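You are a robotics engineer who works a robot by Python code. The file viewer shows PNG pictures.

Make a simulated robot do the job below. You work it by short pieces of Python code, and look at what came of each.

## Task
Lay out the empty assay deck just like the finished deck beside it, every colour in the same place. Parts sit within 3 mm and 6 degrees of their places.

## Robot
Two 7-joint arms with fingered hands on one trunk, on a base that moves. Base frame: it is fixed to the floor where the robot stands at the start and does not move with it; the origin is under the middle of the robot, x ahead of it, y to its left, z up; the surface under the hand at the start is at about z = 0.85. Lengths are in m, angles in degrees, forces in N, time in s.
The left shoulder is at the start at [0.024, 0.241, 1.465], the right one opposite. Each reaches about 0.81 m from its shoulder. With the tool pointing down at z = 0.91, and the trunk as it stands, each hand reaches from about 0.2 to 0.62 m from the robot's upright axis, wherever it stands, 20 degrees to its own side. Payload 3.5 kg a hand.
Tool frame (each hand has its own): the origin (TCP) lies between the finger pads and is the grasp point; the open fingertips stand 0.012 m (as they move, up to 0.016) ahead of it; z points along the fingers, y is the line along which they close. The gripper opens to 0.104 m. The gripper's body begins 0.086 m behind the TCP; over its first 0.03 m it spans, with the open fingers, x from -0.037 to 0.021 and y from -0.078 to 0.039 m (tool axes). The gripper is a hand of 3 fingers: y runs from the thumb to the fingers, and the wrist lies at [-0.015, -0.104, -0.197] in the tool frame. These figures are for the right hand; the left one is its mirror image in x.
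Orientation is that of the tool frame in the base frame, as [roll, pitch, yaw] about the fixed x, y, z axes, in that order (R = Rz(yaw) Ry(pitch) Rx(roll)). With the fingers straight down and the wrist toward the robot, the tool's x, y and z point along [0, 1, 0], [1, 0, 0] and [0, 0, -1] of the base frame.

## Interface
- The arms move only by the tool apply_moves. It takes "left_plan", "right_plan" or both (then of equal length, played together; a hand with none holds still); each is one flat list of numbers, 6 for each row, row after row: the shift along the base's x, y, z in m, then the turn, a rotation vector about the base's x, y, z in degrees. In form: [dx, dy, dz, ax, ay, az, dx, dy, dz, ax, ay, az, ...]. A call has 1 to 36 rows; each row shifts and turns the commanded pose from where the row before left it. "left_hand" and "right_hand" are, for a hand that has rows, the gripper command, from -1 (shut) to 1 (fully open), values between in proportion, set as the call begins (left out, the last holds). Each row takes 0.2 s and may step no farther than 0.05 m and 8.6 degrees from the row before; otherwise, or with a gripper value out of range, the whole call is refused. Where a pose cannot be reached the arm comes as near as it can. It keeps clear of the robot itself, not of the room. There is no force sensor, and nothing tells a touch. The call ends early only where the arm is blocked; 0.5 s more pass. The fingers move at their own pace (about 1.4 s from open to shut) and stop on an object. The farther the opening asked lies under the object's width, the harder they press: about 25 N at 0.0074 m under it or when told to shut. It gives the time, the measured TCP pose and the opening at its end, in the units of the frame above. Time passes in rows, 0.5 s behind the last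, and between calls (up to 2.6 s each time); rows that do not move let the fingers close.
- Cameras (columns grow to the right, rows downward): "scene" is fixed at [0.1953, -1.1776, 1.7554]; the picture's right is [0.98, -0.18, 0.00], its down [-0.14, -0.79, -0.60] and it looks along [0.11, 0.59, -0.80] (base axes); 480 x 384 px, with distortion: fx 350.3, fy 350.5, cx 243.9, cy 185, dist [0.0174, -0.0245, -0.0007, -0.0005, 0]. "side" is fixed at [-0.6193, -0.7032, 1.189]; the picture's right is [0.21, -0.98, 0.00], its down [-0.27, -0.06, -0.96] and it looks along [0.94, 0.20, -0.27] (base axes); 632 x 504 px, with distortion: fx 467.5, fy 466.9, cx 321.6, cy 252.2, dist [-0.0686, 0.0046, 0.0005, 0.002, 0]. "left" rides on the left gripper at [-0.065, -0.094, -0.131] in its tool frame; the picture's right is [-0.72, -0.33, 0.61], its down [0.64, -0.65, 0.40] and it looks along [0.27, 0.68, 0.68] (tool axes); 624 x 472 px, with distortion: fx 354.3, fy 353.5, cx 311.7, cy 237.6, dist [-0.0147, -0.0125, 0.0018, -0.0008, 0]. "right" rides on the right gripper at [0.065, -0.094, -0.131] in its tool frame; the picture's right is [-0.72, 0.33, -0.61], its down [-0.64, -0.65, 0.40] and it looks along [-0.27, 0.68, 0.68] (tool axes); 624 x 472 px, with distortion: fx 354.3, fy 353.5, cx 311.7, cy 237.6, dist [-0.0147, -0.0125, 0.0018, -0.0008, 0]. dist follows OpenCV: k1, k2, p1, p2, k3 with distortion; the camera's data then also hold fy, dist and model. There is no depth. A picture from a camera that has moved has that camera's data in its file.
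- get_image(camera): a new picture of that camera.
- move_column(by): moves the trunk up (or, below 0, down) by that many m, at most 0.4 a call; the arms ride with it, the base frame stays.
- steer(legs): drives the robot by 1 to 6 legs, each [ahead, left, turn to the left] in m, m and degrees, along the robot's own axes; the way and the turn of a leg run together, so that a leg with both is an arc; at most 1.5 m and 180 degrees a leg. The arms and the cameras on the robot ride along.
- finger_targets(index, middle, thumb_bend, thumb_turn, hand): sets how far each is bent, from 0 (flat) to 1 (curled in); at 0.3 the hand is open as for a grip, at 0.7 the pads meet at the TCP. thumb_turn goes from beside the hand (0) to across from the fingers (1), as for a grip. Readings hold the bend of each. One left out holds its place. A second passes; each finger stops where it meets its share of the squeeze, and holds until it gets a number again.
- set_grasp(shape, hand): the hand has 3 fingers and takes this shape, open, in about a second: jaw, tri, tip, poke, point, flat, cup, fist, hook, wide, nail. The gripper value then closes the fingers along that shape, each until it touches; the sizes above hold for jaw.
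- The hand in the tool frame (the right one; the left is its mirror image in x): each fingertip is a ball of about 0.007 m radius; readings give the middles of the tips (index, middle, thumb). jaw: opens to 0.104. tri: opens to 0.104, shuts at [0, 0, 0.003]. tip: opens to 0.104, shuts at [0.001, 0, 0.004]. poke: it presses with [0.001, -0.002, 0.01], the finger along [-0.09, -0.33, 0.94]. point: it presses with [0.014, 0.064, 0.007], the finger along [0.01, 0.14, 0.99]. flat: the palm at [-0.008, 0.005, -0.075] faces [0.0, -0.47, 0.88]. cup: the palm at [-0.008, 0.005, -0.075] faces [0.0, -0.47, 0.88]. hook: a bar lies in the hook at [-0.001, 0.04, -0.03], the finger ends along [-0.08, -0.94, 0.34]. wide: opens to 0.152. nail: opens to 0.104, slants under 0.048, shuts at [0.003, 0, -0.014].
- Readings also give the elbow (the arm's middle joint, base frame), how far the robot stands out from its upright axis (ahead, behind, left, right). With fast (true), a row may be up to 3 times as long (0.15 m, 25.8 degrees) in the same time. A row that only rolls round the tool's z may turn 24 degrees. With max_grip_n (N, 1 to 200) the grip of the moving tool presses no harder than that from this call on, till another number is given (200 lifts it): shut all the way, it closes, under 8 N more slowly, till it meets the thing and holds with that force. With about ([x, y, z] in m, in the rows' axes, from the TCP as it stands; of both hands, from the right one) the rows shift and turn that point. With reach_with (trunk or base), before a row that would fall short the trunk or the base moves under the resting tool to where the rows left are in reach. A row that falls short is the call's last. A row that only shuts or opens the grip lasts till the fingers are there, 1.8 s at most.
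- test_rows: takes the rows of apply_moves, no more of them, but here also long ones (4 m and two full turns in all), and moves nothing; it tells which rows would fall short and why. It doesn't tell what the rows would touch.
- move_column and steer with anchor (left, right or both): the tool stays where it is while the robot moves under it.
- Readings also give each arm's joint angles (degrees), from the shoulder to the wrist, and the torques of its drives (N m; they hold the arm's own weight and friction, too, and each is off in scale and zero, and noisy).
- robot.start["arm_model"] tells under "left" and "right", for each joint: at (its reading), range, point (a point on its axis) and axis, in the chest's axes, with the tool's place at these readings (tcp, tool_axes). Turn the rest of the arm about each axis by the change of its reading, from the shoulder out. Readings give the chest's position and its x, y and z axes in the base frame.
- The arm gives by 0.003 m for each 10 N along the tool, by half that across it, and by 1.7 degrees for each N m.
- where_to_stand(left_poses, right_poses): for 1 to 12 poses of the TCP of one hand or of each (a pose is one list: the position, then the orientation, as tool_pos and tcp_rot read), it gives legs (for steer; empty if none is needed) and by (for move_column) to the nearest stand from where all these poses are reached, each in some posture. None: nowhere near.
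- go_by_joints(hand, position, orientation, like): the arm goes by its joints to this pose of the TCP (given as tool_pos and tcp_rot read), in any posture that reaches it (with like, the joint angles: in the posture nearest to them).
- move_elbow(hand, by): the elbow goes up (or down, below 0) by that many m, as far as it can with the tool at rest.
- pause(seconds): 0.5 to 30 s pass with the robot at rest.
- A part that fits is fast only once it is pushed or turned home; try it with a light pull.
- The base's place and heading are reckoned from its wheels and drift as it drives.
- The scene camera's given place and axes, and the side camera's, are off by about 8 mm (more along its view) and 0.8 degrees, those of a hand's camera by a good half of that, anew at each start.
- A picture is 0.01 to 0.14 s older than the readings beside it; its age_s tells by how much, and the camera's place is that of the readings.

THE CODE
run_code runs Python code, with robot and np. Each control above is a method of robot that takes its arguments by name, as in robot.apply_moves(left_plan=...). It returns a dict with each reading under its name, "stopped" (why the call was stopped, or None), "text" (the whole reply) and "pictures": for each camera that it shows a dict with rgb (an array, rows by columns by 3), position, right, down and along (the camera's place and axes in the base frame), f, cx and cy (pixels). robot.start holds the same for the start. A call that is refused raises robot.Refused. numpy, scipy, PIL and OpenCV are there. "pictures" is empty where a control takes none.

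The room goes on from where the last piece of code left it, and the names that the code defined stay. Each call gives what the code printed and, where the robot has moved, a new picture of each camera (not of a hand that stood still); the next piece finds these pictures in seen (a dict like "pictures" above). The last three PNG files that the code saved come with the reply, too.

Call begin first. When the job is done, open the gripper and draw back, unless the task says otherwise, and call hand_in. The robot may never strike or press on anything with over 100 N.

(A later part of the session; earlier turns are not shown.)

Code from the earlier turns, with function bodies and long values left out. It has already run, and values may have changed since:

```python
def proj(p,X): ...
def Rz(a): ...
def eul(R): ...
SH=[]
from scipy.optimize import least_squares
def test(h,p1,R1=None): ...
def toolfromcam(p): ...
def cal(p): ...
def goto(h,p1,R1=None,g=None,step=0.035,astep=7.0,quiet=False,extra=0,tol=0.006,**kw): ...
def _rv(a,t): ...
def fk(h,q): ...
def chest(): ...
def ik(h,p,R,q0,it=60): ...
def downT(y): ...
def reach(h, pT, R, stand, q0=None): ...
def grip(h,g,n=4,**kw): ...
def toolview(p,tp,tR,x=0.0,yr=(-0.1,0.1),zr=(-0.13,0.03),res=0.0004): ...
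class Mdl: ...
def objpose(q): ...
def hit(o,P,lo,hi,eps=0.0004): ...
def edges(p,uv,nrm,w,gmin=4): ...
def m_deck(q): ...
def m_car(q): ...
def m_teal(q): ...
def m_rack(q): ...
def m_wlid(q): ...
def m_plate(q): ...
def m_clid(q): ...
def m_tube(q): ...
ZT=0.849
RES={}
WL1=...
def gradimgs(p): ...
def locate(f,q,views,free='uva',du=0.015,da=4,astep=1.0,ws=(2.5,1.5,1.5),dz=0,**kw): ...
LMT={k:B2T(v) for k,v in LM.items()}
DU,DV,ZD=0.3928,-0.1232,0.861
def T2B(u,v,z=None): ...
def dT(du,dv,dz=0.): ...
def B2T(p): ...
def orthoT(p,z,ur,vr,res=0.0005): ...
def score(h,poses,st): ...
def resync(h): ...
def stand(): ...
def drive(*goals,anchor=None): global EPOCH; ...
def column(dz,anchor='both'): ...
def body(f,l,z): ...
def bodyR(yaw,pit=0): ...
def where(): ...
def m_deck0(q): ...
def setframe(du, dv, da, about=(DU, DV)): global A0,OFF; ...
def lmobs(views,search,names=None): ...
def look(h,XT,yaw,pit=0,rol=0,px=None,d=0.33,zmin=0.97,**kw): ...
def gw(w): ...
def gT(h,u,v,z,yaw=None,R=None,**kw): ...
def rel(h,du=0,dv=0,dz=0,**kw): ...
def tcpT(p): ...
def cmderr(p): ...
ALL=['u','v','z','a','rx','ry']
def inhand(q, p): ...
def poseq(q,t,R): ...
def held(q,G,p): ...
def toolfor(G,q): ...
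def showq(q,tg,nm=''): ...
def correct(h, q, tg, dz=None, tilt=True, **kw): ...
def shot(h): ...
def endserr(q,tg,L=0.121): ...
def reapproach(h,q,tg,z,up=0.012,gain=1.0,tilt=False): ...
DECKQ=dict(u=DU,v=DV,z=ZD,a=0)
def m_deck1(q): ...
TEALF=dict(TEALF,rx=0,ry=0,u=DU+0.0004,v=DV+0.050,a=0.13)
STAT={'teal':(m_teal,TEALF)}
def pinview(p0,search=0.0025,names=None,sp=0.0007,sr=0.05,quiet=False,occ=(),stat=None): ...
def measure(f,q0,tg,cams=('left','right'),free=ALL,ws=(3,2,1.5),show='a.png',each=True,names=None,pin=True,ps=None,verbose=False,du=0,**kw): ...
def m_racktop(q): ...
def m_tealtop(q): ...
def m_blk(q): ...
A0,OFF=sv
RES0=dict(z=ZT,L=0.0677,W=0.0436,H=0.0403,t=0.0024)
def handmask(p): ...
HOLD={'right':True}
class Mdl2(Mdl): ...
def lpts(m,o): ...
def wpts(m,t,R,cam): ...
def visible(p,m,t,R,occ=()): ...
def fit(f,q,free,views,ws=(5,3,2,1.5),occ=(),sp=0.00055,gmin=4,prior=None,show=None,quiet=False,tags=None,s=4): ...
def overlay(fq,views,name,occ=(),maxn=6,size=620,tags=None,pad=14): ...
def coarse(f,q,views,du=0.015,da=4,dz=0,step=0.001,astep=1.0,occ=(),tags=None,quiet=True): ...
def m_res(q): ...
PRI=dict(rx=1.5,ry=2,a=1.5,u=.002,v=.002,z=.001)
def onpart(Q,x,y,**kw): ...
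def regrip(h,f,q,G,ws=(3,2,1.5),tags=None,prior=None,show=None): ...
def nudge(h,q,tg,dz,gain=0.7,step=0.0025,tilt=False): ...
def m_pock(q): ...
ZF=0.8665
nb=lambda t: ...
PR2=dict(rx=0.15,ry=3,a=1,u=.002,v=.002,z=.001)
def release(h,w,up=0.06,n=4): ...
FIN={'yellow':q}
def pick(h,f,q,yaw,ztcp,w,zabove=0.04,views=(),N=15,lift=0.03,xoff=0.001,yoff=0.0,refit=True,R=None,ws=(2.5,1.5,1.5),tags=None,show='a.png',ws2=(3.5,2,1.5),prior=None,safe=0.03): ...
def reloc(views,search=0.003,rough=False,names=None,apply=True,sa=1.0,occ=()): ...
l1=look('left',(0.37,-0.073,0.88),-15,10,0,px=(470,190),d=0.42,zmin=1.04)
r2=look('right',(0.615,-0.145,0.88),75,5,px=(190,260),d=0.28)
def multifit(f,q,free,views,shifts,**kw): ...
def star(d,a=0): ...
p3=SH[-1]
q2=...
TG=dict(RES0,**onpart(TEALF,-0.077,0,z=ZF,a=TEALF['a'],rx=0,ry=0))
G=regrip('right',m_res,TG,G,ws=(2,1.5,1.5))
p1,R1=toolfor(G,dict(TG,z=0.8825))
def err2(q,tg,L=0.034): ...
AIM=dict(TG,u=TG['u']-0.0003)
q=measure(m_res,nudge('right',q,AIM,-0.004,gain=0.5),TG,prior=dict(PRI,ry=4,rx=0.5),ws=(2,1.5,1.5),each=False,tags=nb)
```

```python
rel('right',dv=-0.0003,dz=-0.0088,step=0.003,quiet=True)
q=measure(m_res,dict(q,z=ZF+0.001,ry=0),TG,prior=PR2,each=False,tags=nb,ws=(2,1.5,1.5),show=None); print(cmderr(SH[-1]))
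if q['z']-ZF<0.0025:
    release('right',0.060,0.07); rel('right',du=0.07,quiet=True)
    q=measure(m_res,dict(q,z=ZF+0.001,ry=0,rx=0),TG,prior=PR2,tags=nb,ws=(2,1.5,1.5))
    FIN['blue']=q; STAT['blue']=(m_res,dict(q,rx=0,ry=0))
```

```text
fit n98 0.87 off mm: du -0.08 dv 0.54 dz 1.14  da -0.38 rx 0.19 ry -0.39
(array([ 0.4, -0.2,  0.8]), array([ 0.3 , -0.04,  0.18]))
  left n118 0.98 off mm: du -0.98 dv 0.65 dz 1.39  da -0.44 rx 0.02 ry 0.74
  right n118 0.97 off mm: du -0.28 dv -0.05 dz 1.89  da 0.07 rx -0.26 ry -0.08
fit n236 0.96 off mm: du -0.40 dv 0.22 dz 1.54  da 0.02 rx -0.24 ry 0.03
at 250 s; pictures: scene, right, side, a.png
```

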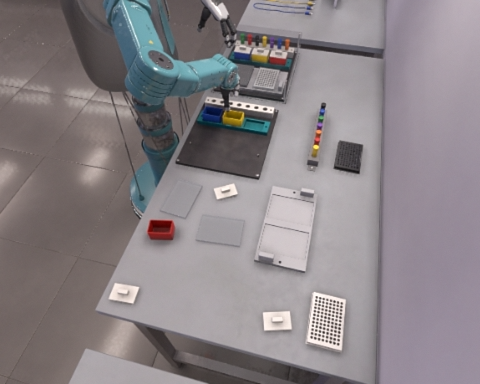

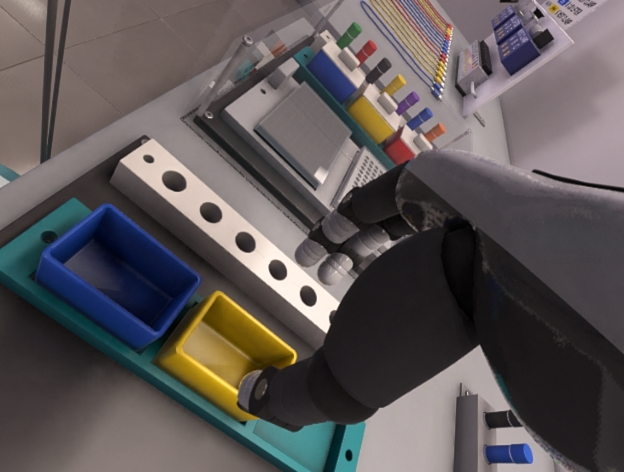

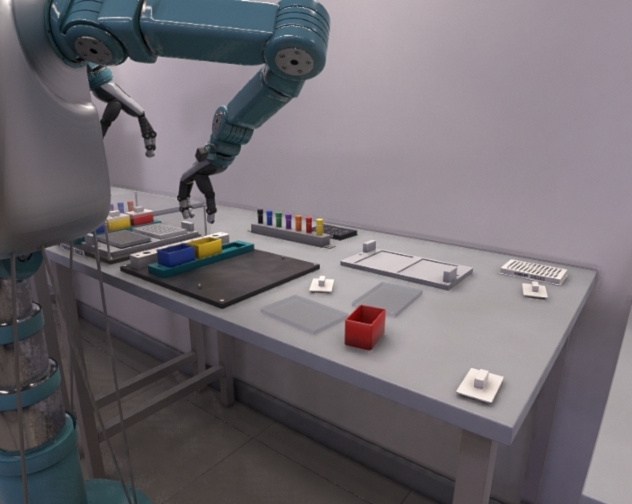

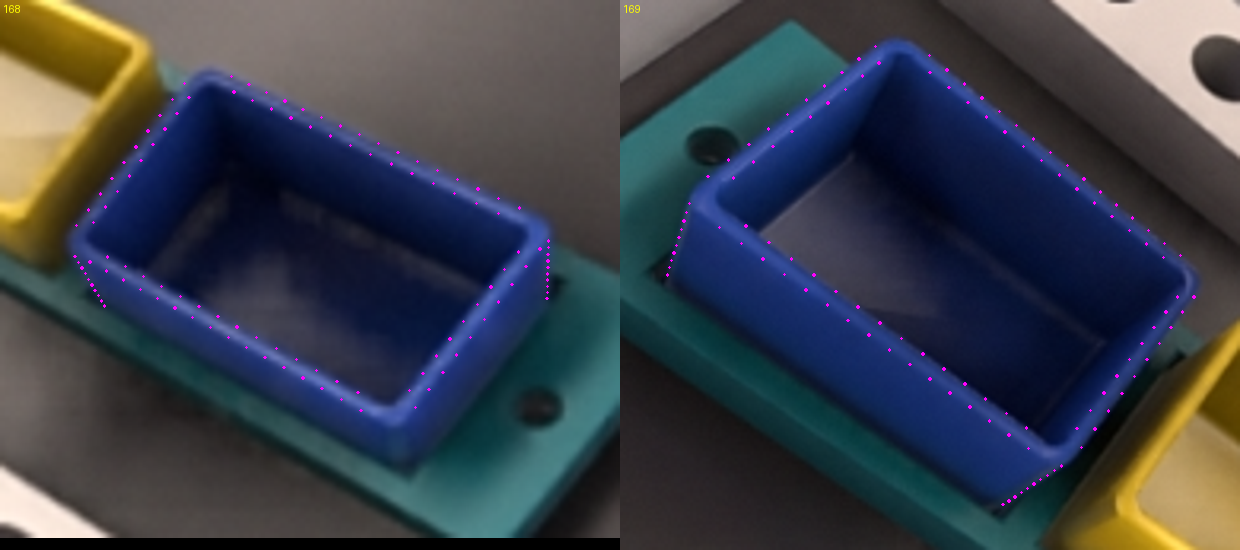

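```python
print(score('right',[((0.305,-0.555,0.88),100),((0.305,-0.555,0.88),-80),((0.446,-0.367,0.868),121.5),((0.446,-0.367,0.868),-58.5)],stand()))
WL0=dict(z=0.855,L=0.068,W=0.044,H=0.002,kl=0.0264,kw=0.0105,kh=0.013)
def m_wlid(q):
    m=Mdl(); m.box((0,0),q['L'],q['W'],-q['H'],0,(16,10),bot=False); m.box((0,0),q['kl'],q['kw'],0,q['kh'],(6,3),vert=3,tag='k'); return m.done()
rel('right',dv=-0.1,dz=0.03,quiet=True)
r1=look('right',(0.446,-0.367,0.86),70,15,px=(190,240),d=0.28)
r2=look('right',(0.446,-0.367,0.86),115,5,px=(190,240),d=0.26)
vs=[r for r in(r1,r2) if r]
WL1=locate(m_wlid,dict(WL1,**WL0),vs,['u','v','z','a','L','W','kl','kw','kh'],du=0.004,da=1,show='a.png')
where()
```

```text
[ 5. 32. 37. 28.]
u=448.11(0.40) v=-368.22(0.92) z=856.18(2.42) a=31.61(0.10) L=67.52(0.63) W=43.68(0.41) kl=26.24(0.28) kw=10.95(0.16) kh=12.69(0.22) | n=161/161 in=0.94 med=0.09 emax=0.0
left [0.2984 0.0646 1.1132] yaw -15.1 [80.4, -1.4, -80.8, 116.9, 56.7, -95.1, 68.8] elbow [0.2  0.36 1.27] w 0.1037
right [ 0.516  -0.3774  0.9699] yaw 114.9 [67.1, 88.0, -96.7, 61.8, 135.2, -78.6, -127.5] elbow [ 0.32 -0.41  1.3 ] w 0.0616
at 255 s; pictures: scene, right, side, a.png
```

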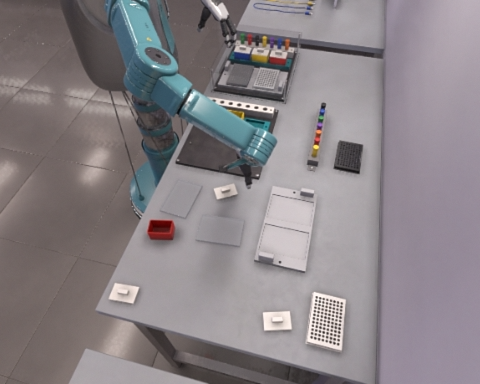

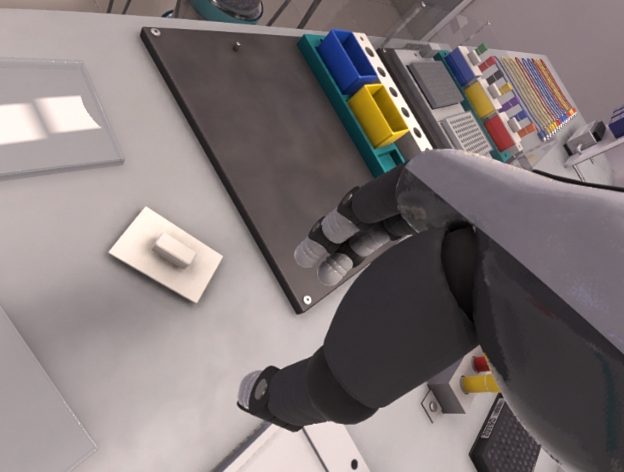

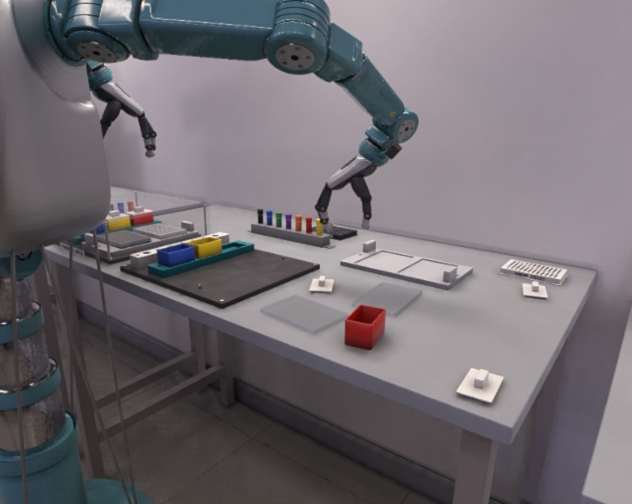

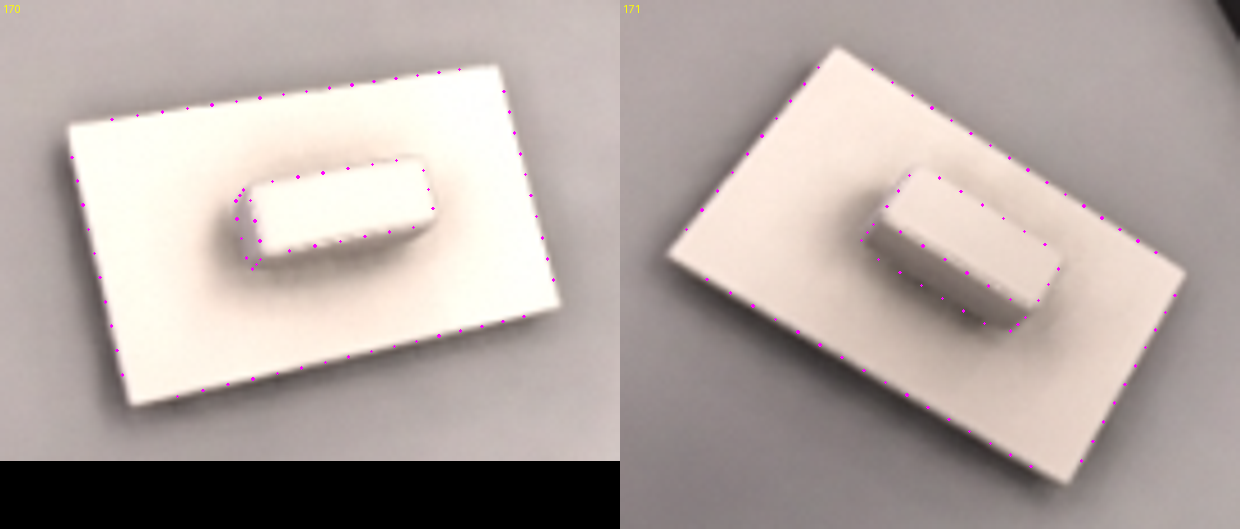

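```python
WL0.update(z=0.8555,L=0.0678,W=0.0438)
WL1=fit(m_wlid,dict(WL1,**WL0),['u','v','a'],vs,ws=(2,1.5))
q2,G=pick('right',m_wlid,WL1,90,0.868,0.030,zabove=0.025,views=vs,N=10,xoff=0.002,ws=(2,1.5),ws2=(3,2,1.5),prior=dict(PRI,rx=4,ry=3))
```

```text
u=448.08(0.39) v=-367.93(0.40) a=31.59(0.10) | n=160/161 in=0.96 med=0.09 emax=0.2
u=448.30(0.32) v=-367.90(0.33) a=31.59(0.09) | n=195/229 in=0.93 med=0.11 emax=0.4
cmd err [-0.  -1.2 -0.2] [-0.2  0.6  0.4] w 0.0289
shut 0.0043 [[0.0055, 0.0119, 0.004], [-0.0108, 0.0122, 0.0037], [0.0007, -0.0121, 0.0041]]
lifted w 0.0071
u=448.61(0.54) v=-368.84(0.61) z=887.14(0.63) a=31.14(0.24) rx=-0.07(0.42) ry=-2.43(0.49) | n=57/62 in=0.70 med=0.25 emax=0.5
G [-1.4 -2.2 10.7] [179.89, 2.23, -179.48]
at 261 s; pictures: scene, right, side, a.png, b.png
```

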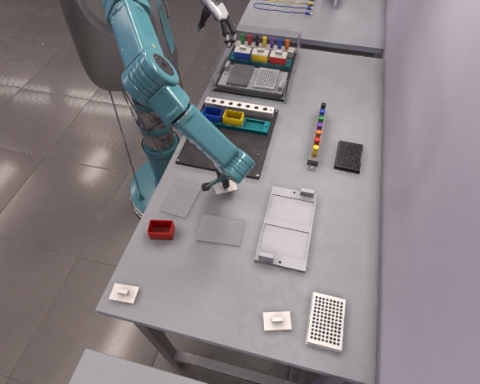

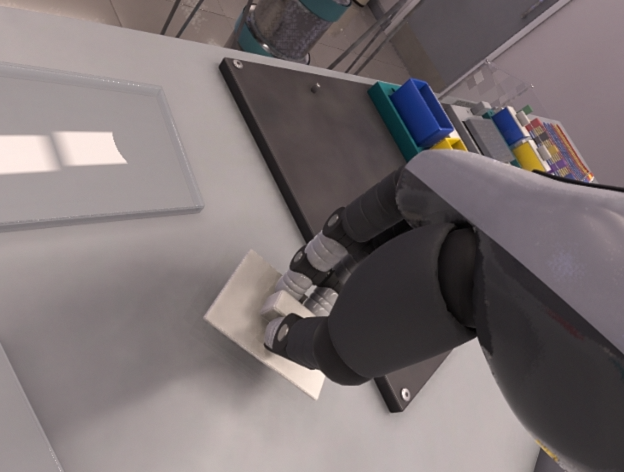

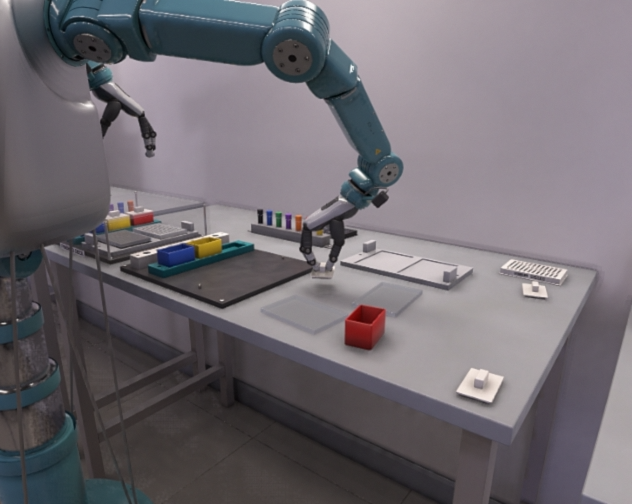

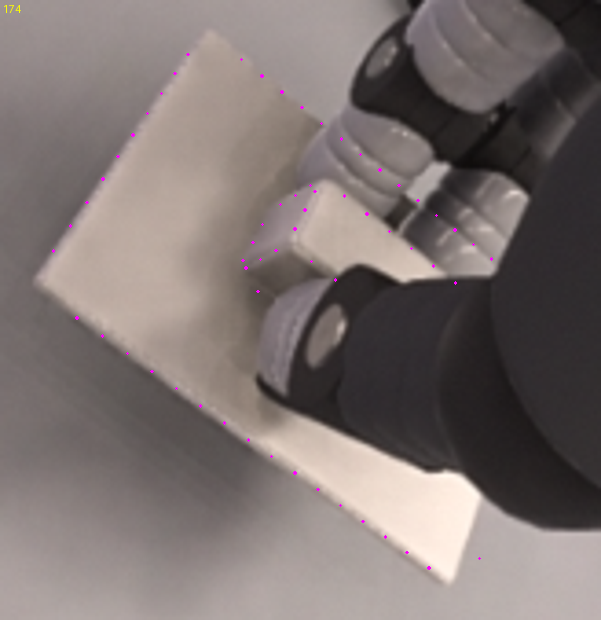

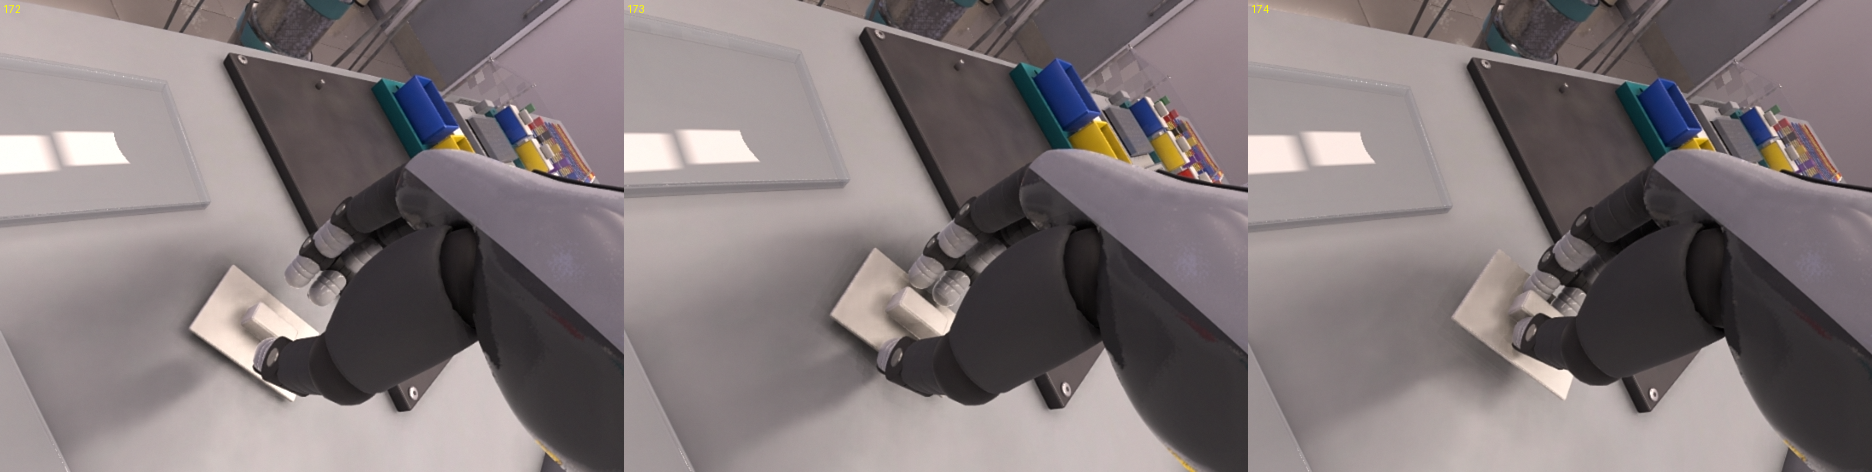

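```python
def m_wlid(q):
    m=Mdl2(); L,W,H,r=q['L'],q['W'],q['H'],q.get('r',0.0006)
    m.solids.append((np.array([-L/2,-W/2,-H]),np.array([L/2,W/2,0])))
    for i in(-1,1):
        for z,nz,tg in((-r,1,'t'),(-H+r,-1,'e')):
            m.sil((-L/2,i*(W/2-r),z),(L/2,i*(W/2-r),z),r,(0,i,0),(0,0,nz),18,tg); m.sil((i*(L/2-r),-W/2,z),(i*(L/2-r),W/2,z),r,(i,0,0),(0,0,nz),12,tg)
    m.box((0,0),q['kl'],q['kw'],0,q['kh'],(6,3),vert=0,bot=False,tag='k'); m=m.done(); return m
HOLD['right']=False
rel('right',dz=0.03,quiet=True)
gT('right',0.40,-0.19,0.93,90,quiet=True)
l1=look('left',(0.39,-0.13,0.90),-15,0,0,px=(470,190),d=0.36,zmin=1.04); rr=shot('right'); where()
q=held(dict(WL1,a=0),G,rr); vs=[pinview(l1),pinview(rr)]
q=multifit(m_wlid,q,ALL,vs,star(0.001),ws=(3,2,1.5),sp=0.0004)
q=fit(m_wlid,q,ALL+['L','W','H','kl','kw','kh'],vs,ws=(2,1.5),sp=0.0004,show='a.png')
```

```text
left [3.1090e-01 2.0000e-04 1.0625e+00] yaw -15.0 [77.3, -9.7, -93.3, 113.0, 39.2, -88.1, 78.1] elbow [0.21 0.32 1.25] w 0.1037
right [ 0.3997 -0.1923  0.9295] yaw 90.0 [53.9, 98.0, -98.3, 116.1, 126.5, -25.1, -83.9] elbow [ 0.28 -0.44  1.33] w 0.007
pin left [ 0.28 -1.   -0.63 -0.05  0.03 -0.06] eFL:0.2 eNL:0.3 edges 472 0.22
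pin right [-0.49 -0.4   0.16 -0.09 -0.06  0.01] pN3:1.3 pF3:1.7 edges 330 0.31
u=402.00(0.42) v=-192.03(0.32) z=916.18(0.86) a=0.36(0.14) rx=0.55(0.26) ry=0.05(0.31) L=67.94(0.75) W=44.84(0.80) H=0.89(1.32) kl=27.09(0.59) kw=11.50(0.29) kh=13.41(0.60) | n=80/82 in=0.99 med=0.15 emax=0.2
at 264 s; pictures: scene, right, left, side, a.png
```

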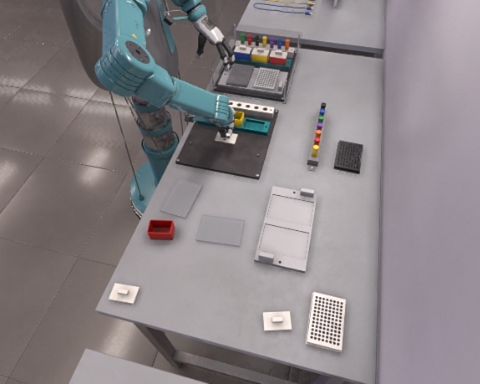

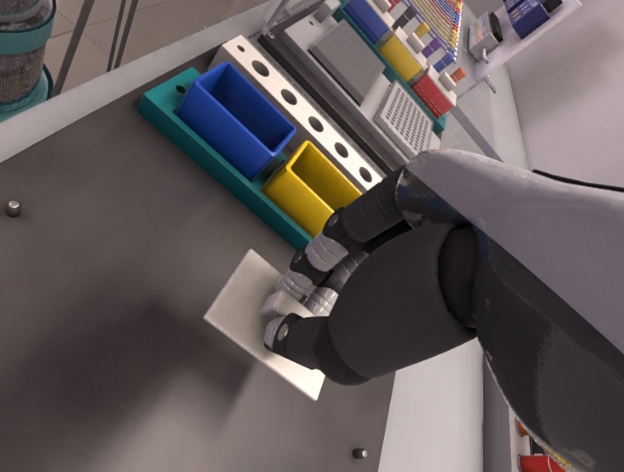

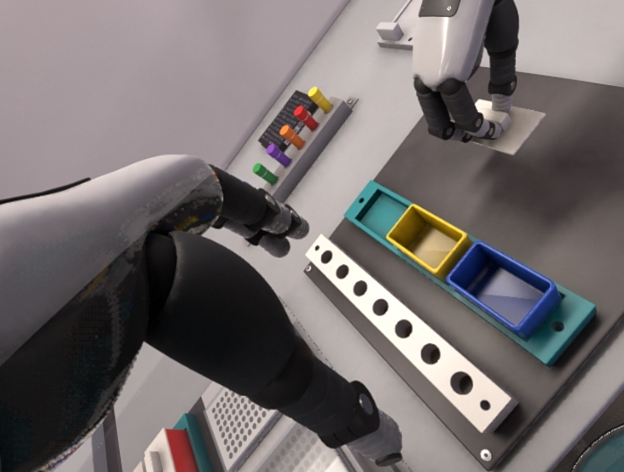

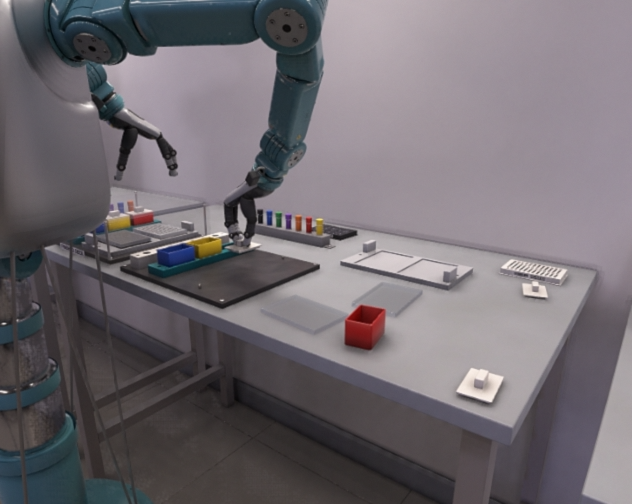

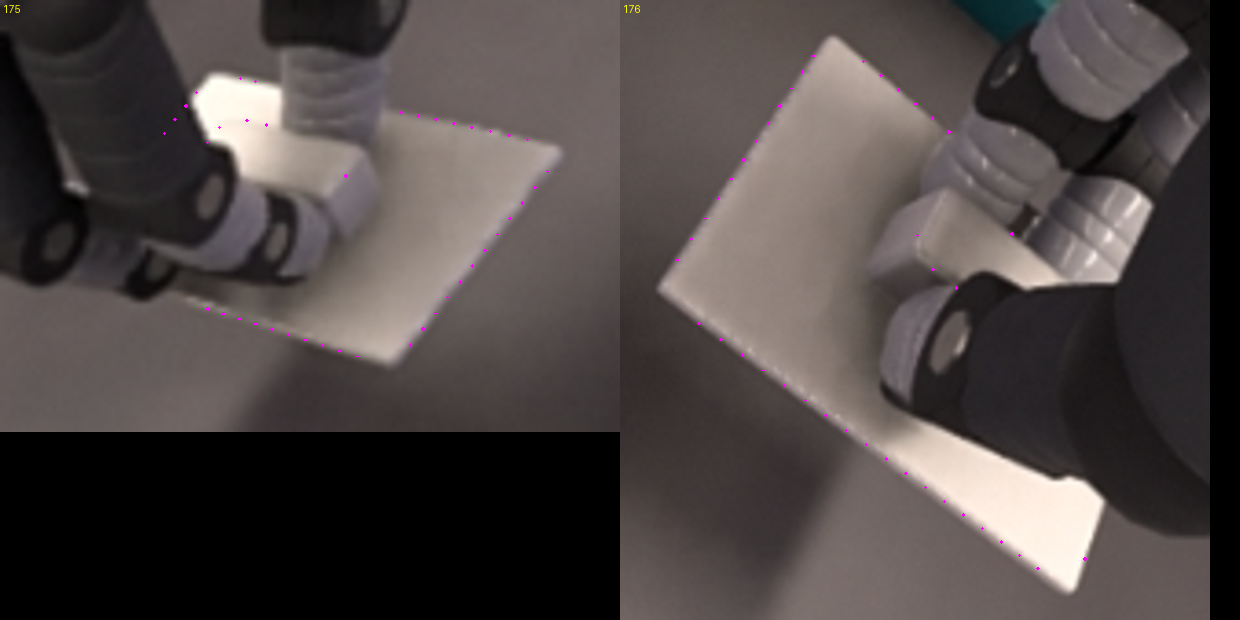

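```python
WL0.update(L=0.068,W=0.0443,H=0.0015,kl=0.0265,kw=0.011,kh=0.013)
q=fit(m_wlid,dict(q,**{k:WL0[k] for k in('L','W','H','kl','kw','kh')}),ALL,vs,ws=(2,1.5),sp=0.0004); q['_e']=q['_e'][1:]; 
G=regrip('right',m_wlid,q,inhand(dict(q,_e=[]),vs[1]),ws=(2,1.5,1.5))
WATCH=lambda u=0.37,v=-0.073: look('left',(u,v,0.88),-15,10,0,px=(470,190),d=0.42,zmin=1.04)
l1=WATCH()
ZL=0.911
def lidtarget(c): Q=FIN[c]; return dict(WL0,u=Q['u'],v=Q['v'],z=ZL,a=(Q['a']+90)%180-90,rx=0,ry=0)
TG=lidtarget('yellow')
p1,R1=toolfor(G,dict(TG,z=0.935)); goto('right',p1,R1,quiet=True)
p1,R1=toolfor(G,dict(TG,z=0.920)); goto('right',p1,R1,step=0.006,quiet=True)
PRL=dict(rx=1.5,ry=1.5,a=1.5,u=.002,v=.002,z=.001)
q=measure(m_wlid,dict(TG,z=0.920),TG,verbose=True,prior=PRL,ws=(2.5,1.5,1.5),du=0.002); print(cmderr(SH[-1]))
```

```text
u=402.06(0.32) v=-192.08(0.32) z=916.57(0.41) a=0.29(0.14) rx=0.62(0.26) ry=0.17(0.27) | n=80/82 in=0.97 med=0.19 emax=0.1
G [ 3.  -6.8 13. ] [-179.94, -1.84, -178.13] n 8 0.88
pin left [-0.52  0.35 -0.32 -0.06  0.04 -0.02] eFL:0.4 cNR:0.5 eNL:0.5 edges 325 0.25
pin right [-0.17 -0.55  0.15 -0.    0.03  0.01] fNR:0.6 edges 288 0.21
  left n17 0.76 off mm: du -1.38 dv -3.60 dz 9.46  da 0.65 rx -0.24 ry 0.02
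  right n34 0.85 off mm: du -1.49 dv -1.36 dz 9.39  da -0.01 rx 1.50 ry -0.45
fit n51 0.90 off mm: du -1.70 dv -2.36 dz 10.79  da -0.46 rx 0.45 ry -1.66
(array([-0. , -0.6, -0.4]), array([ 0.44, -0.14, -0.23]))
at 268 s; pictures: scene, right, left, side, a.png
```

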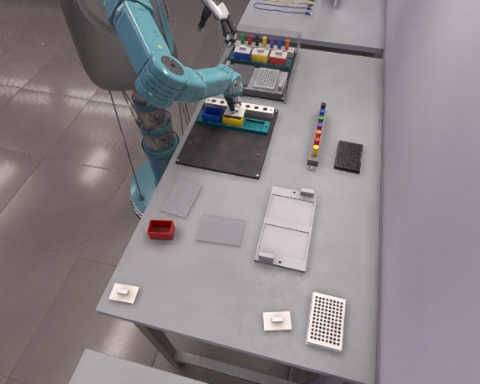

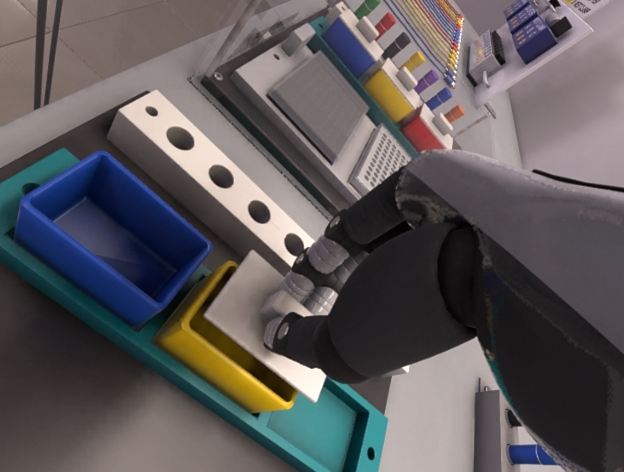

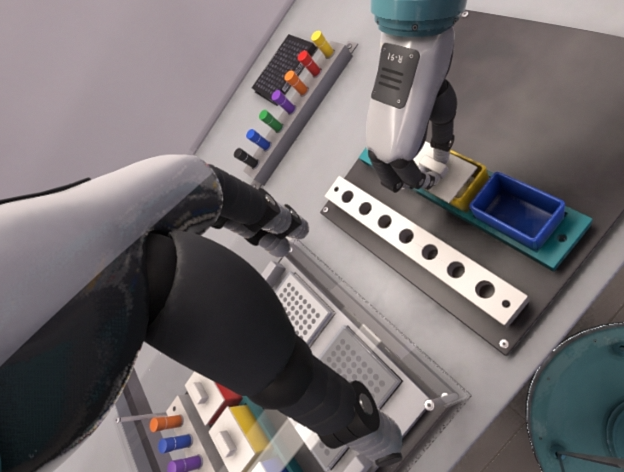

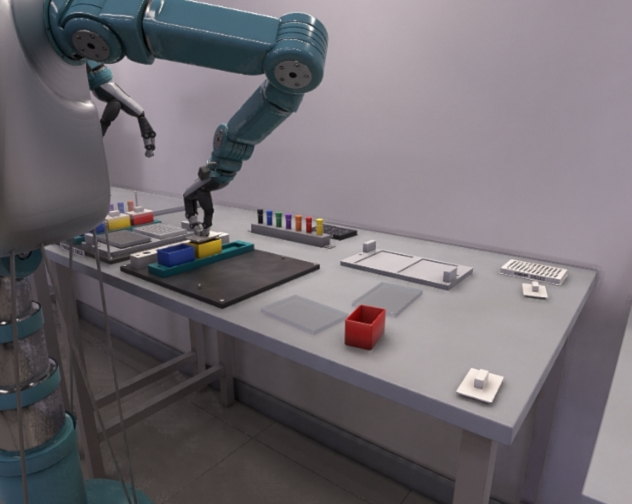

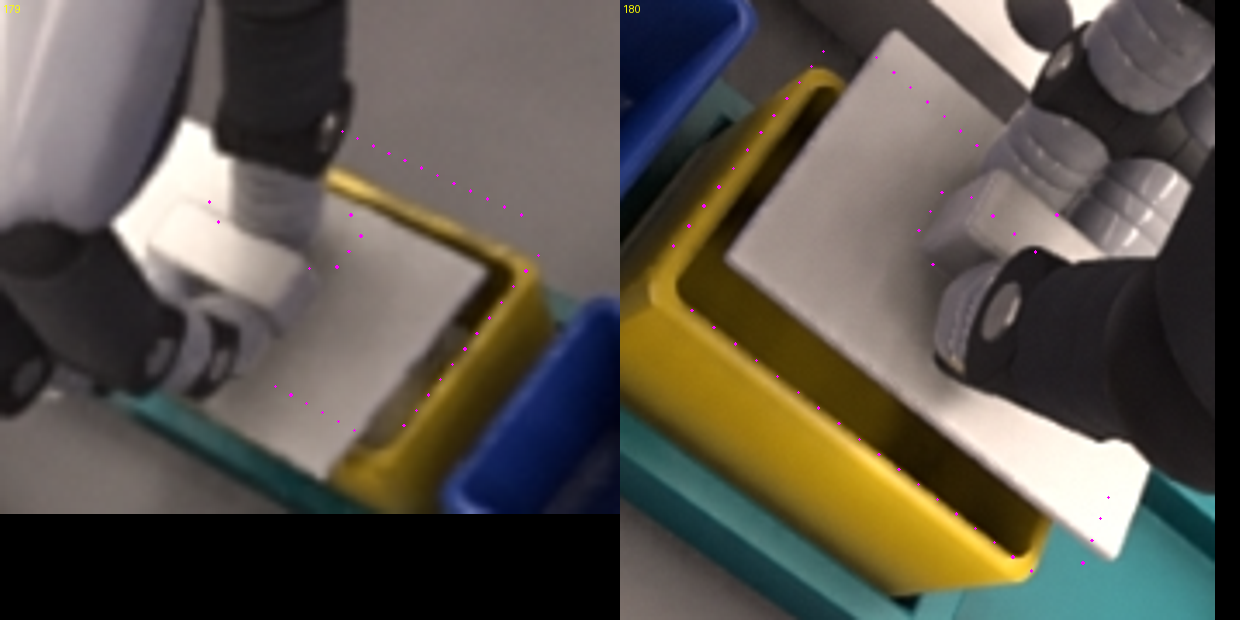

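```python
def inhand(q,p):
    assert not p.get('fixed')
    tp,tR=toolfromcam(p); t,R=objpose(q); t=t-np.asarray(q['_e'][0]) if '_e' in q and len(q['_e'])==1 else t
    return tR.inv().apply(t-tp),tR.inv()*R
qq=fit(m_wlid,dict(WL0,u=0.40206,v=-0.19208,z=0.91657,a=0.29,rx=0.6,ry=0.17),ALL,[SH[176]],ws=(3,2,1.5),prior=dict(PRL,rx=0.5,ry=0.5)); G=inhand(qq,SH[176]); print(np.round(G[0]*1000,1),eul(G[1]))
rel('right',dz=0.005,quiet=True)
G=regrip('right',m_wlid,TG,G,ws=(2,1.5,1.5),prior=dict(PRL,rx=0.5,ry=0.5,z=0.0004))
p1,R1=toolfor(G,dict(TG,z=0.927)); goto('right',p1,R1,quiet=True)
p1,R1=toolfor(G,dict(TG,z=0.920)); goto('right',p1,R1,step=0.004,quiet=True)
q=measure(m_wlid,held(TG,G,shot('right')),TG,verbose=True,prior=PRL,ws=(2,1.5,1.5)); print(cmderr(SH[-1]))
```

```text
u=402.84(0.54) v=-191.68(0.56) z=916.44(0.54) a=0.28(0.19) rx=1.12(0.28) ry=-0.08(0.32) | n=41/41 in=0.98 med=0.20 emax=0.1
[-2.1  0.2 14.4] [-178.96, -0.2, 179.89]
G [-2.1 -0.5 14.1] [-179.5, 0.32, -177.71] n 41 0.85
pin left [-0.55  0.39 -0.27 -0.06  0.04 -0.03] eFL:0.4 cNR:0.5 eNL:0.5 edges 330 0.26
pin right [-0.5  -0.58 -0.78 -0.01  0.05  0.09] fNR:0.4 edges 280 0.24
  left n33 1.00 off mm: du 0.03 dv -0.75 dz 9.08  da 0.33 rx 0.39 ry -1.59
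  right n39 1.00 off mm: du -0.84 dv -1.08 dz 10.06  da 0.48 rx -0.34 ry 0.92
fit n72 0.96 off mm: du -0.59 dv -0.64 dz 9.50  da 0.15 rx 0.18 ry 0.16
(array([-0.2, -0.6, -0.3]), array([ 0.26, -0.01,  0.2 ]))
at 269 s; pictures: scene, right, side, a.png
```

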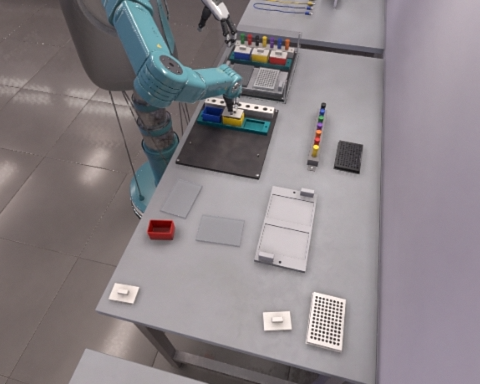

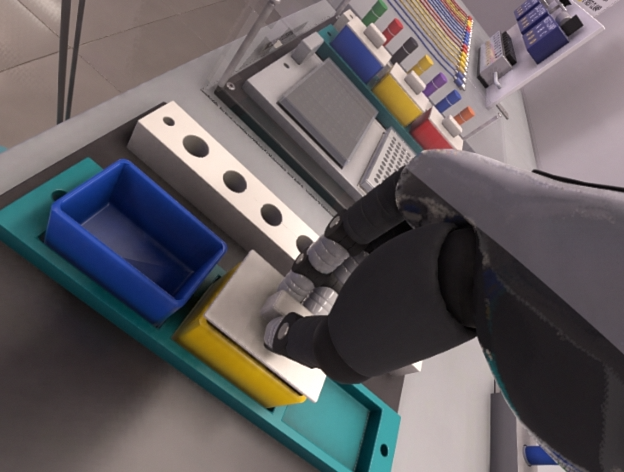

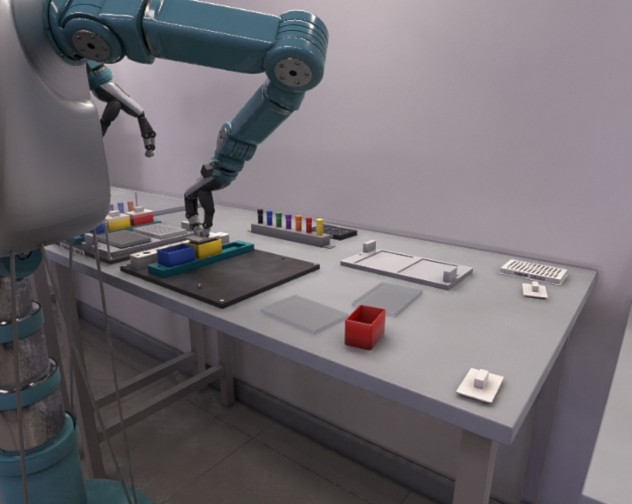

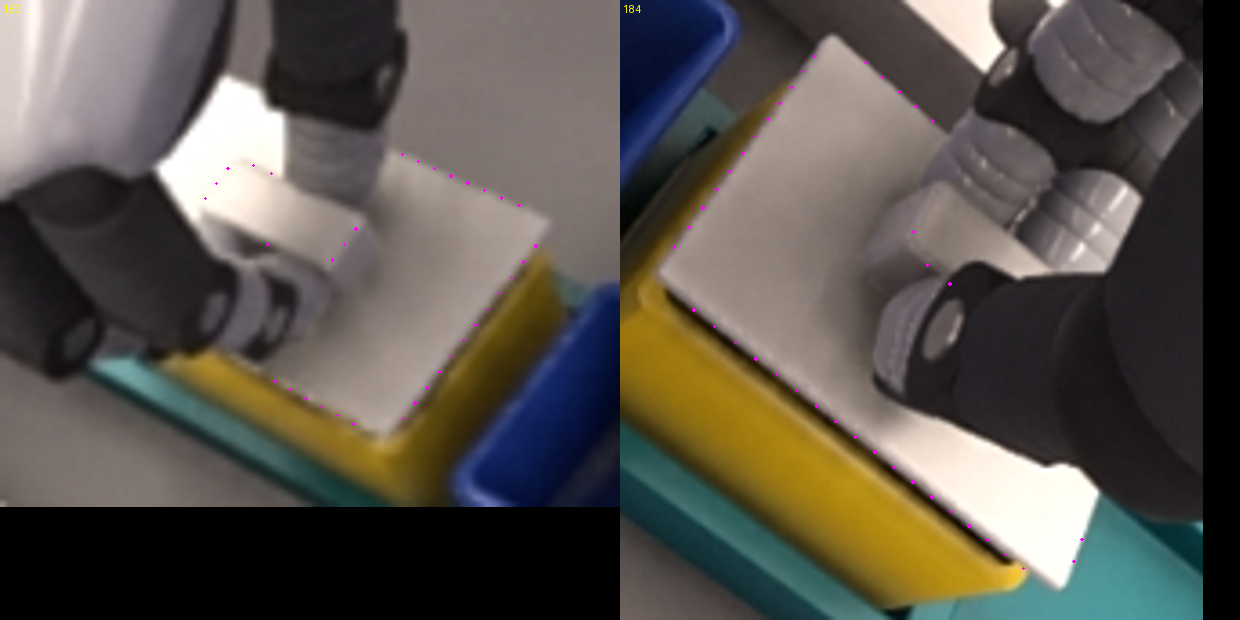

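```python
q=measure(m_wlid,nudge('right',q,TG,-0.0035,gain=0.7),TG,prior=PRL,ws=(2,1.5,1.5),each=False,show=None)
for i in range(3):
    if max(err2(q,TG))<0.0006: break
    q=measure(m_wlid,nudge('right',q,TG,0,gain=0.6),TG,prior=PRL,ws=(2,1.5,1.5),each=False,show=None)
q=measure(m_wlid,nudge('right',q,TG,0.9128-q['z'],gain=0.5,step=0.002),TG,prior=dict(PRL,rx=3,ry=3),ws=(2.5,1.5,1.5),each=False); print(cmderr(SH[-1]))
```

```text
fit n69 0.87 off mm: du 0.05 dv 0.29 dz 5.90  da 0.59 rx 2.66 ry 1.41
fit n66 0.83 off mm: du 0.34 dv 0.62 dz 5.50  da 0.80 rx 3.30 ry 2.07
fit n71 0.93 off mm: du 0.53 dv 0.12 dz 6.16  da -0.50 rx 0.06 ry 0.52
fit n75 0.84 off mm: du -0.33 dv -0.09 dz 3.32  da 1.76 rx 2.10 ry 3.32
(array([0.1, 0.8, 1.1]), array([ 0.29,  0.06, -0.25]))
at 272 s; pictures: scene, right, side, a.png
```

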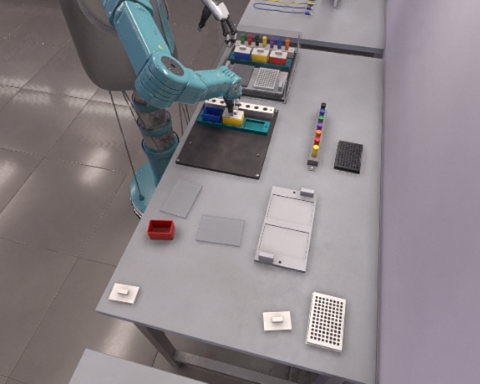

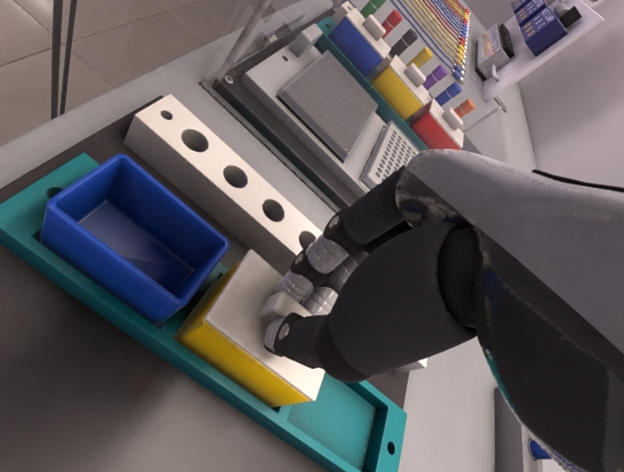

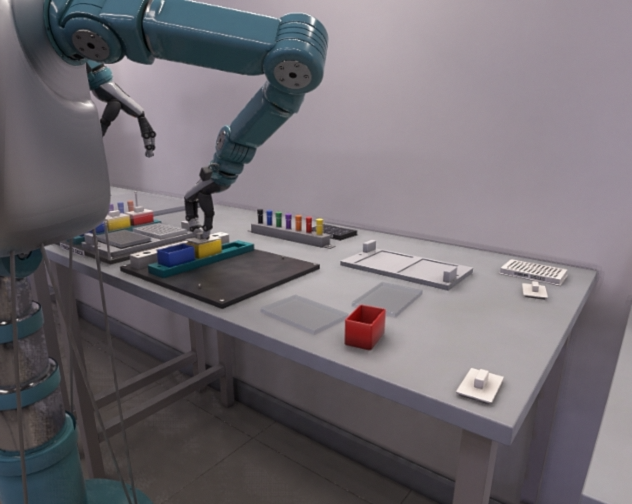

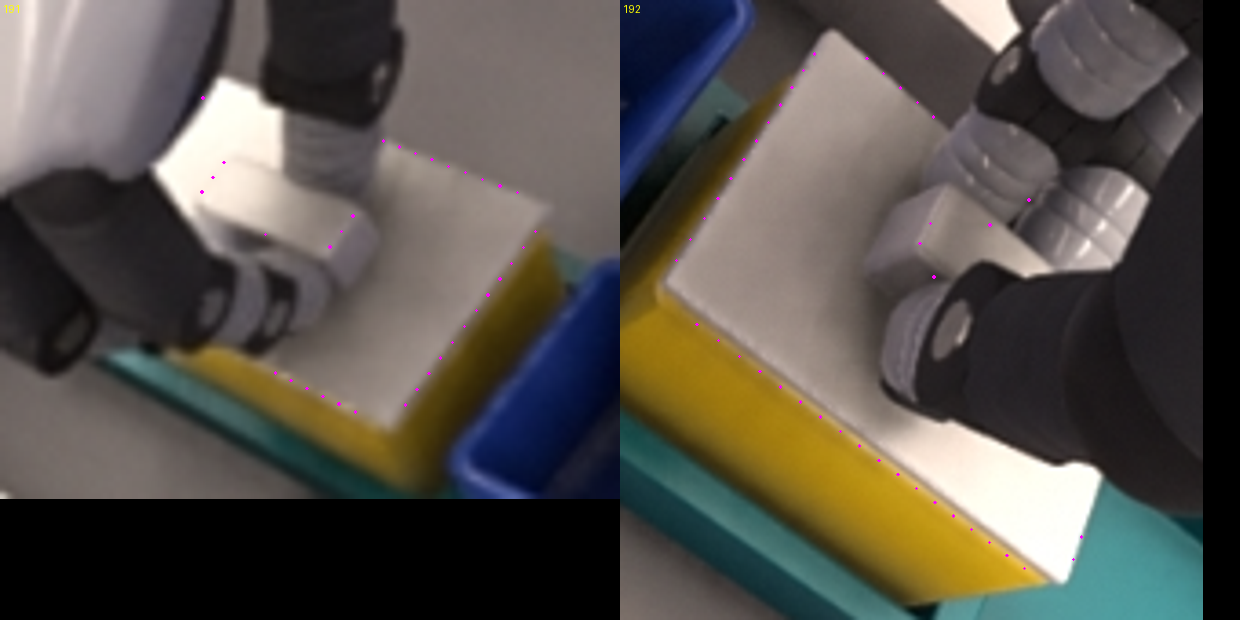

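```python
def chanview(v,fn):
    w=dict(v); g=fn(np.asarray(v['rgb']).astype(np.float32)); w['rgb']=np.repeat(np.clip(g,0,255)[...,None],3,2).astype(np.uint8); w.pop('gx',None); w.pop('gy',None); w['mask']=handmask(v); return w
white=lambda im: im.min(2)
def measure(f,q0,tg,cams=('left','right'),free=ALL,ws=(3,2,1.5),show='a.png',each=True,names=None,pin=True,ps=None,verbose=False,du=0,chan=None,multi=None,**kw):
    ps=ps or [shot(h) for h in cams]; vs0=[pinview(p,names=names,quiet=not verbose,occ=[(f,q0)]) if pin else p for p in ps]
    vs=[chanview(v,chan) for v in vs0] if chan else vs0
    kw.setdefault('occ',[])
    if du: q0=coarse(f,q0,vs,du,2,step=0.001,astep=1.0,tags=kw.get('tags'),occ=kw['occ'])
    if multi: q0=multifit(f,q0,free,vs,multi,ws=ws,sp=0.0003,**kw)
    if each and len(vs)>1:
        for v in vs:
            q=fit(f,q0,free,[v],ws=ws,sp=0.0001,quiet=True,**kw); showq(q,tg,'  '+v['cam']+' n%d %.2f'%(q['_n'],q['_in']))
    q=fit(f,q0,free,vs,ws=ws,sp=0.0003,quiet=True,**kw); showq(q,tg,'fit n%d %.2f'%(q['_n'],q['_in'])); q['_v']=vs0
    if show: overlay([(f,q)],[dict(p,position=p['position']+q['_e'][k],fixed=True) if p.get('fixed') else p for k,p in enumerate(vs0)],show,occ=kw['occ'],tags=kw.get('tags'))
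    return q
for i,z in((183,0.9205),(185,0.917),(187,0.917),(189,0.917),(191,0.9135)):
    q=measure(m_wlid,dict(TG,z=z),TG,ps=SH[i:i+2],prior=dict(PRL,rx=2,ry=2),ws=(2.5,1.5,1.5),each=False,chan=white,multi=star(0.001),show='a.png' if i==191 else None)
```

```text
fit n75 0.92 off mm: du -0.73 dv -0.61 dz 9.67  da 0.06 rx 0.16 ry -0.06
fit n74 0.93 off mm: du -0.11 dv 0.70 dz 6.70  da 0.20 rx 0.04 ry 0.32
fit n70 0.97 off mm: du 0.20 dv 0.88 dz 6.66  da -0.17 rx -0.13 ry 0.42
fit n73 0.90 off mm: du 0.44 dv 0.04 dz 6.35  da -0.82 rx 0.10 ry -0.04
fit n76 0.87 off mm: du -0.54 dv -0.09 dz 3.64  da 1.83 rx 1.89 ry 3.43
at 272 s; pictures: a.png
```

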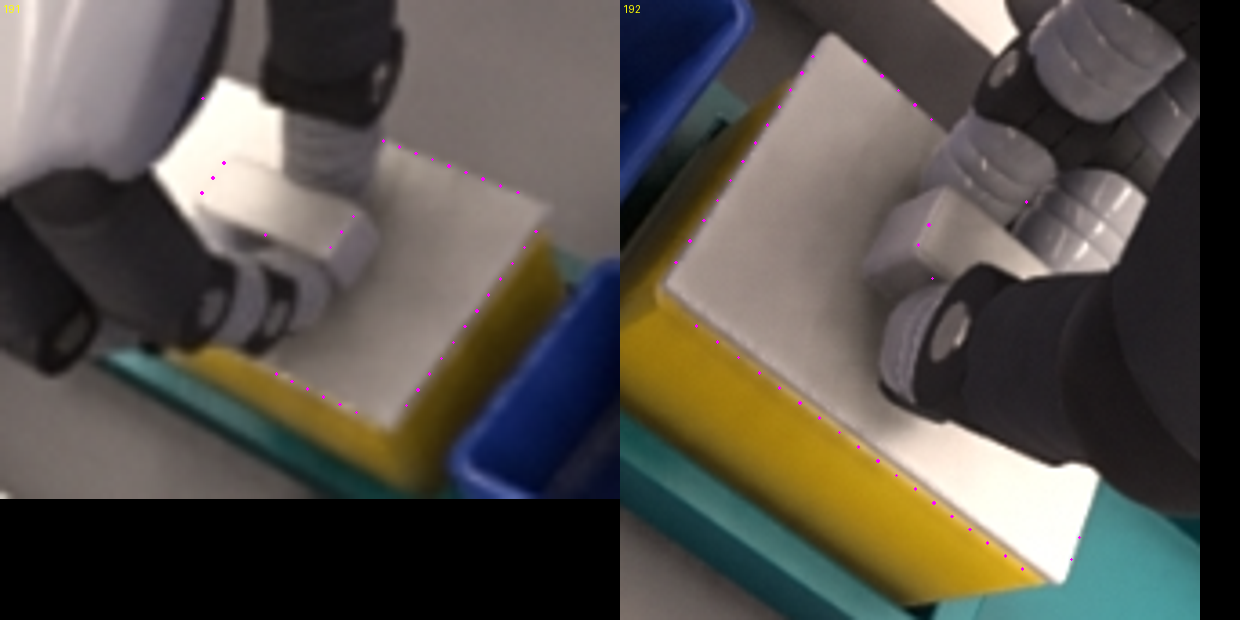

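```python
white=lambda im: im.min(2)-1.2*(im.max(2)-im.min(2))+20
nk=lambda t: np.array([not s.startswith('k') for s in t])
for i,z in((189,0.917),(191,0.9135)):
    q=measure(m_wlid,dict(TG,z=z),TG,ps=SH[i:i+2],prior=dict(PRL,rx=2,ry=2),ws=(2.5,1.5,1.5),each=False,chan=white,multi=star(0.001),show='b.png',tags=nk)
rel('right',dz=-0.003,step=0.0015,quiet=True)
q=measure(m_wlid,dict(TG,z=0.9115),TG,prior=dict(PRL,rx=2,ry=2),ws=(2.5,1.5,1.5),each=False,chan=white,multi=star(0.001),tags=nk); print(cmderr(SH[-1]))
```

```text
fit n63 1.00 off mm: du 0.33 dv -0.08 dz 6.36  da -0.70 rx 0.23 ry -0.08
fit n66 1.00 off mm: du -0.58 dv 0.49 dz 3.20  da 1.80 rx -0.22 ry 3.22
fit n66 1.00 off mm: du -0.53 dv 0.57 dz 3.01  da 1.87 rx -0.10 ry 3.24
(array([0.1, 1. , 4. ]), array([ 0.24,  0.04, -0.31]))
at 272 s; pictures: scene, side, b.png, a.png
```

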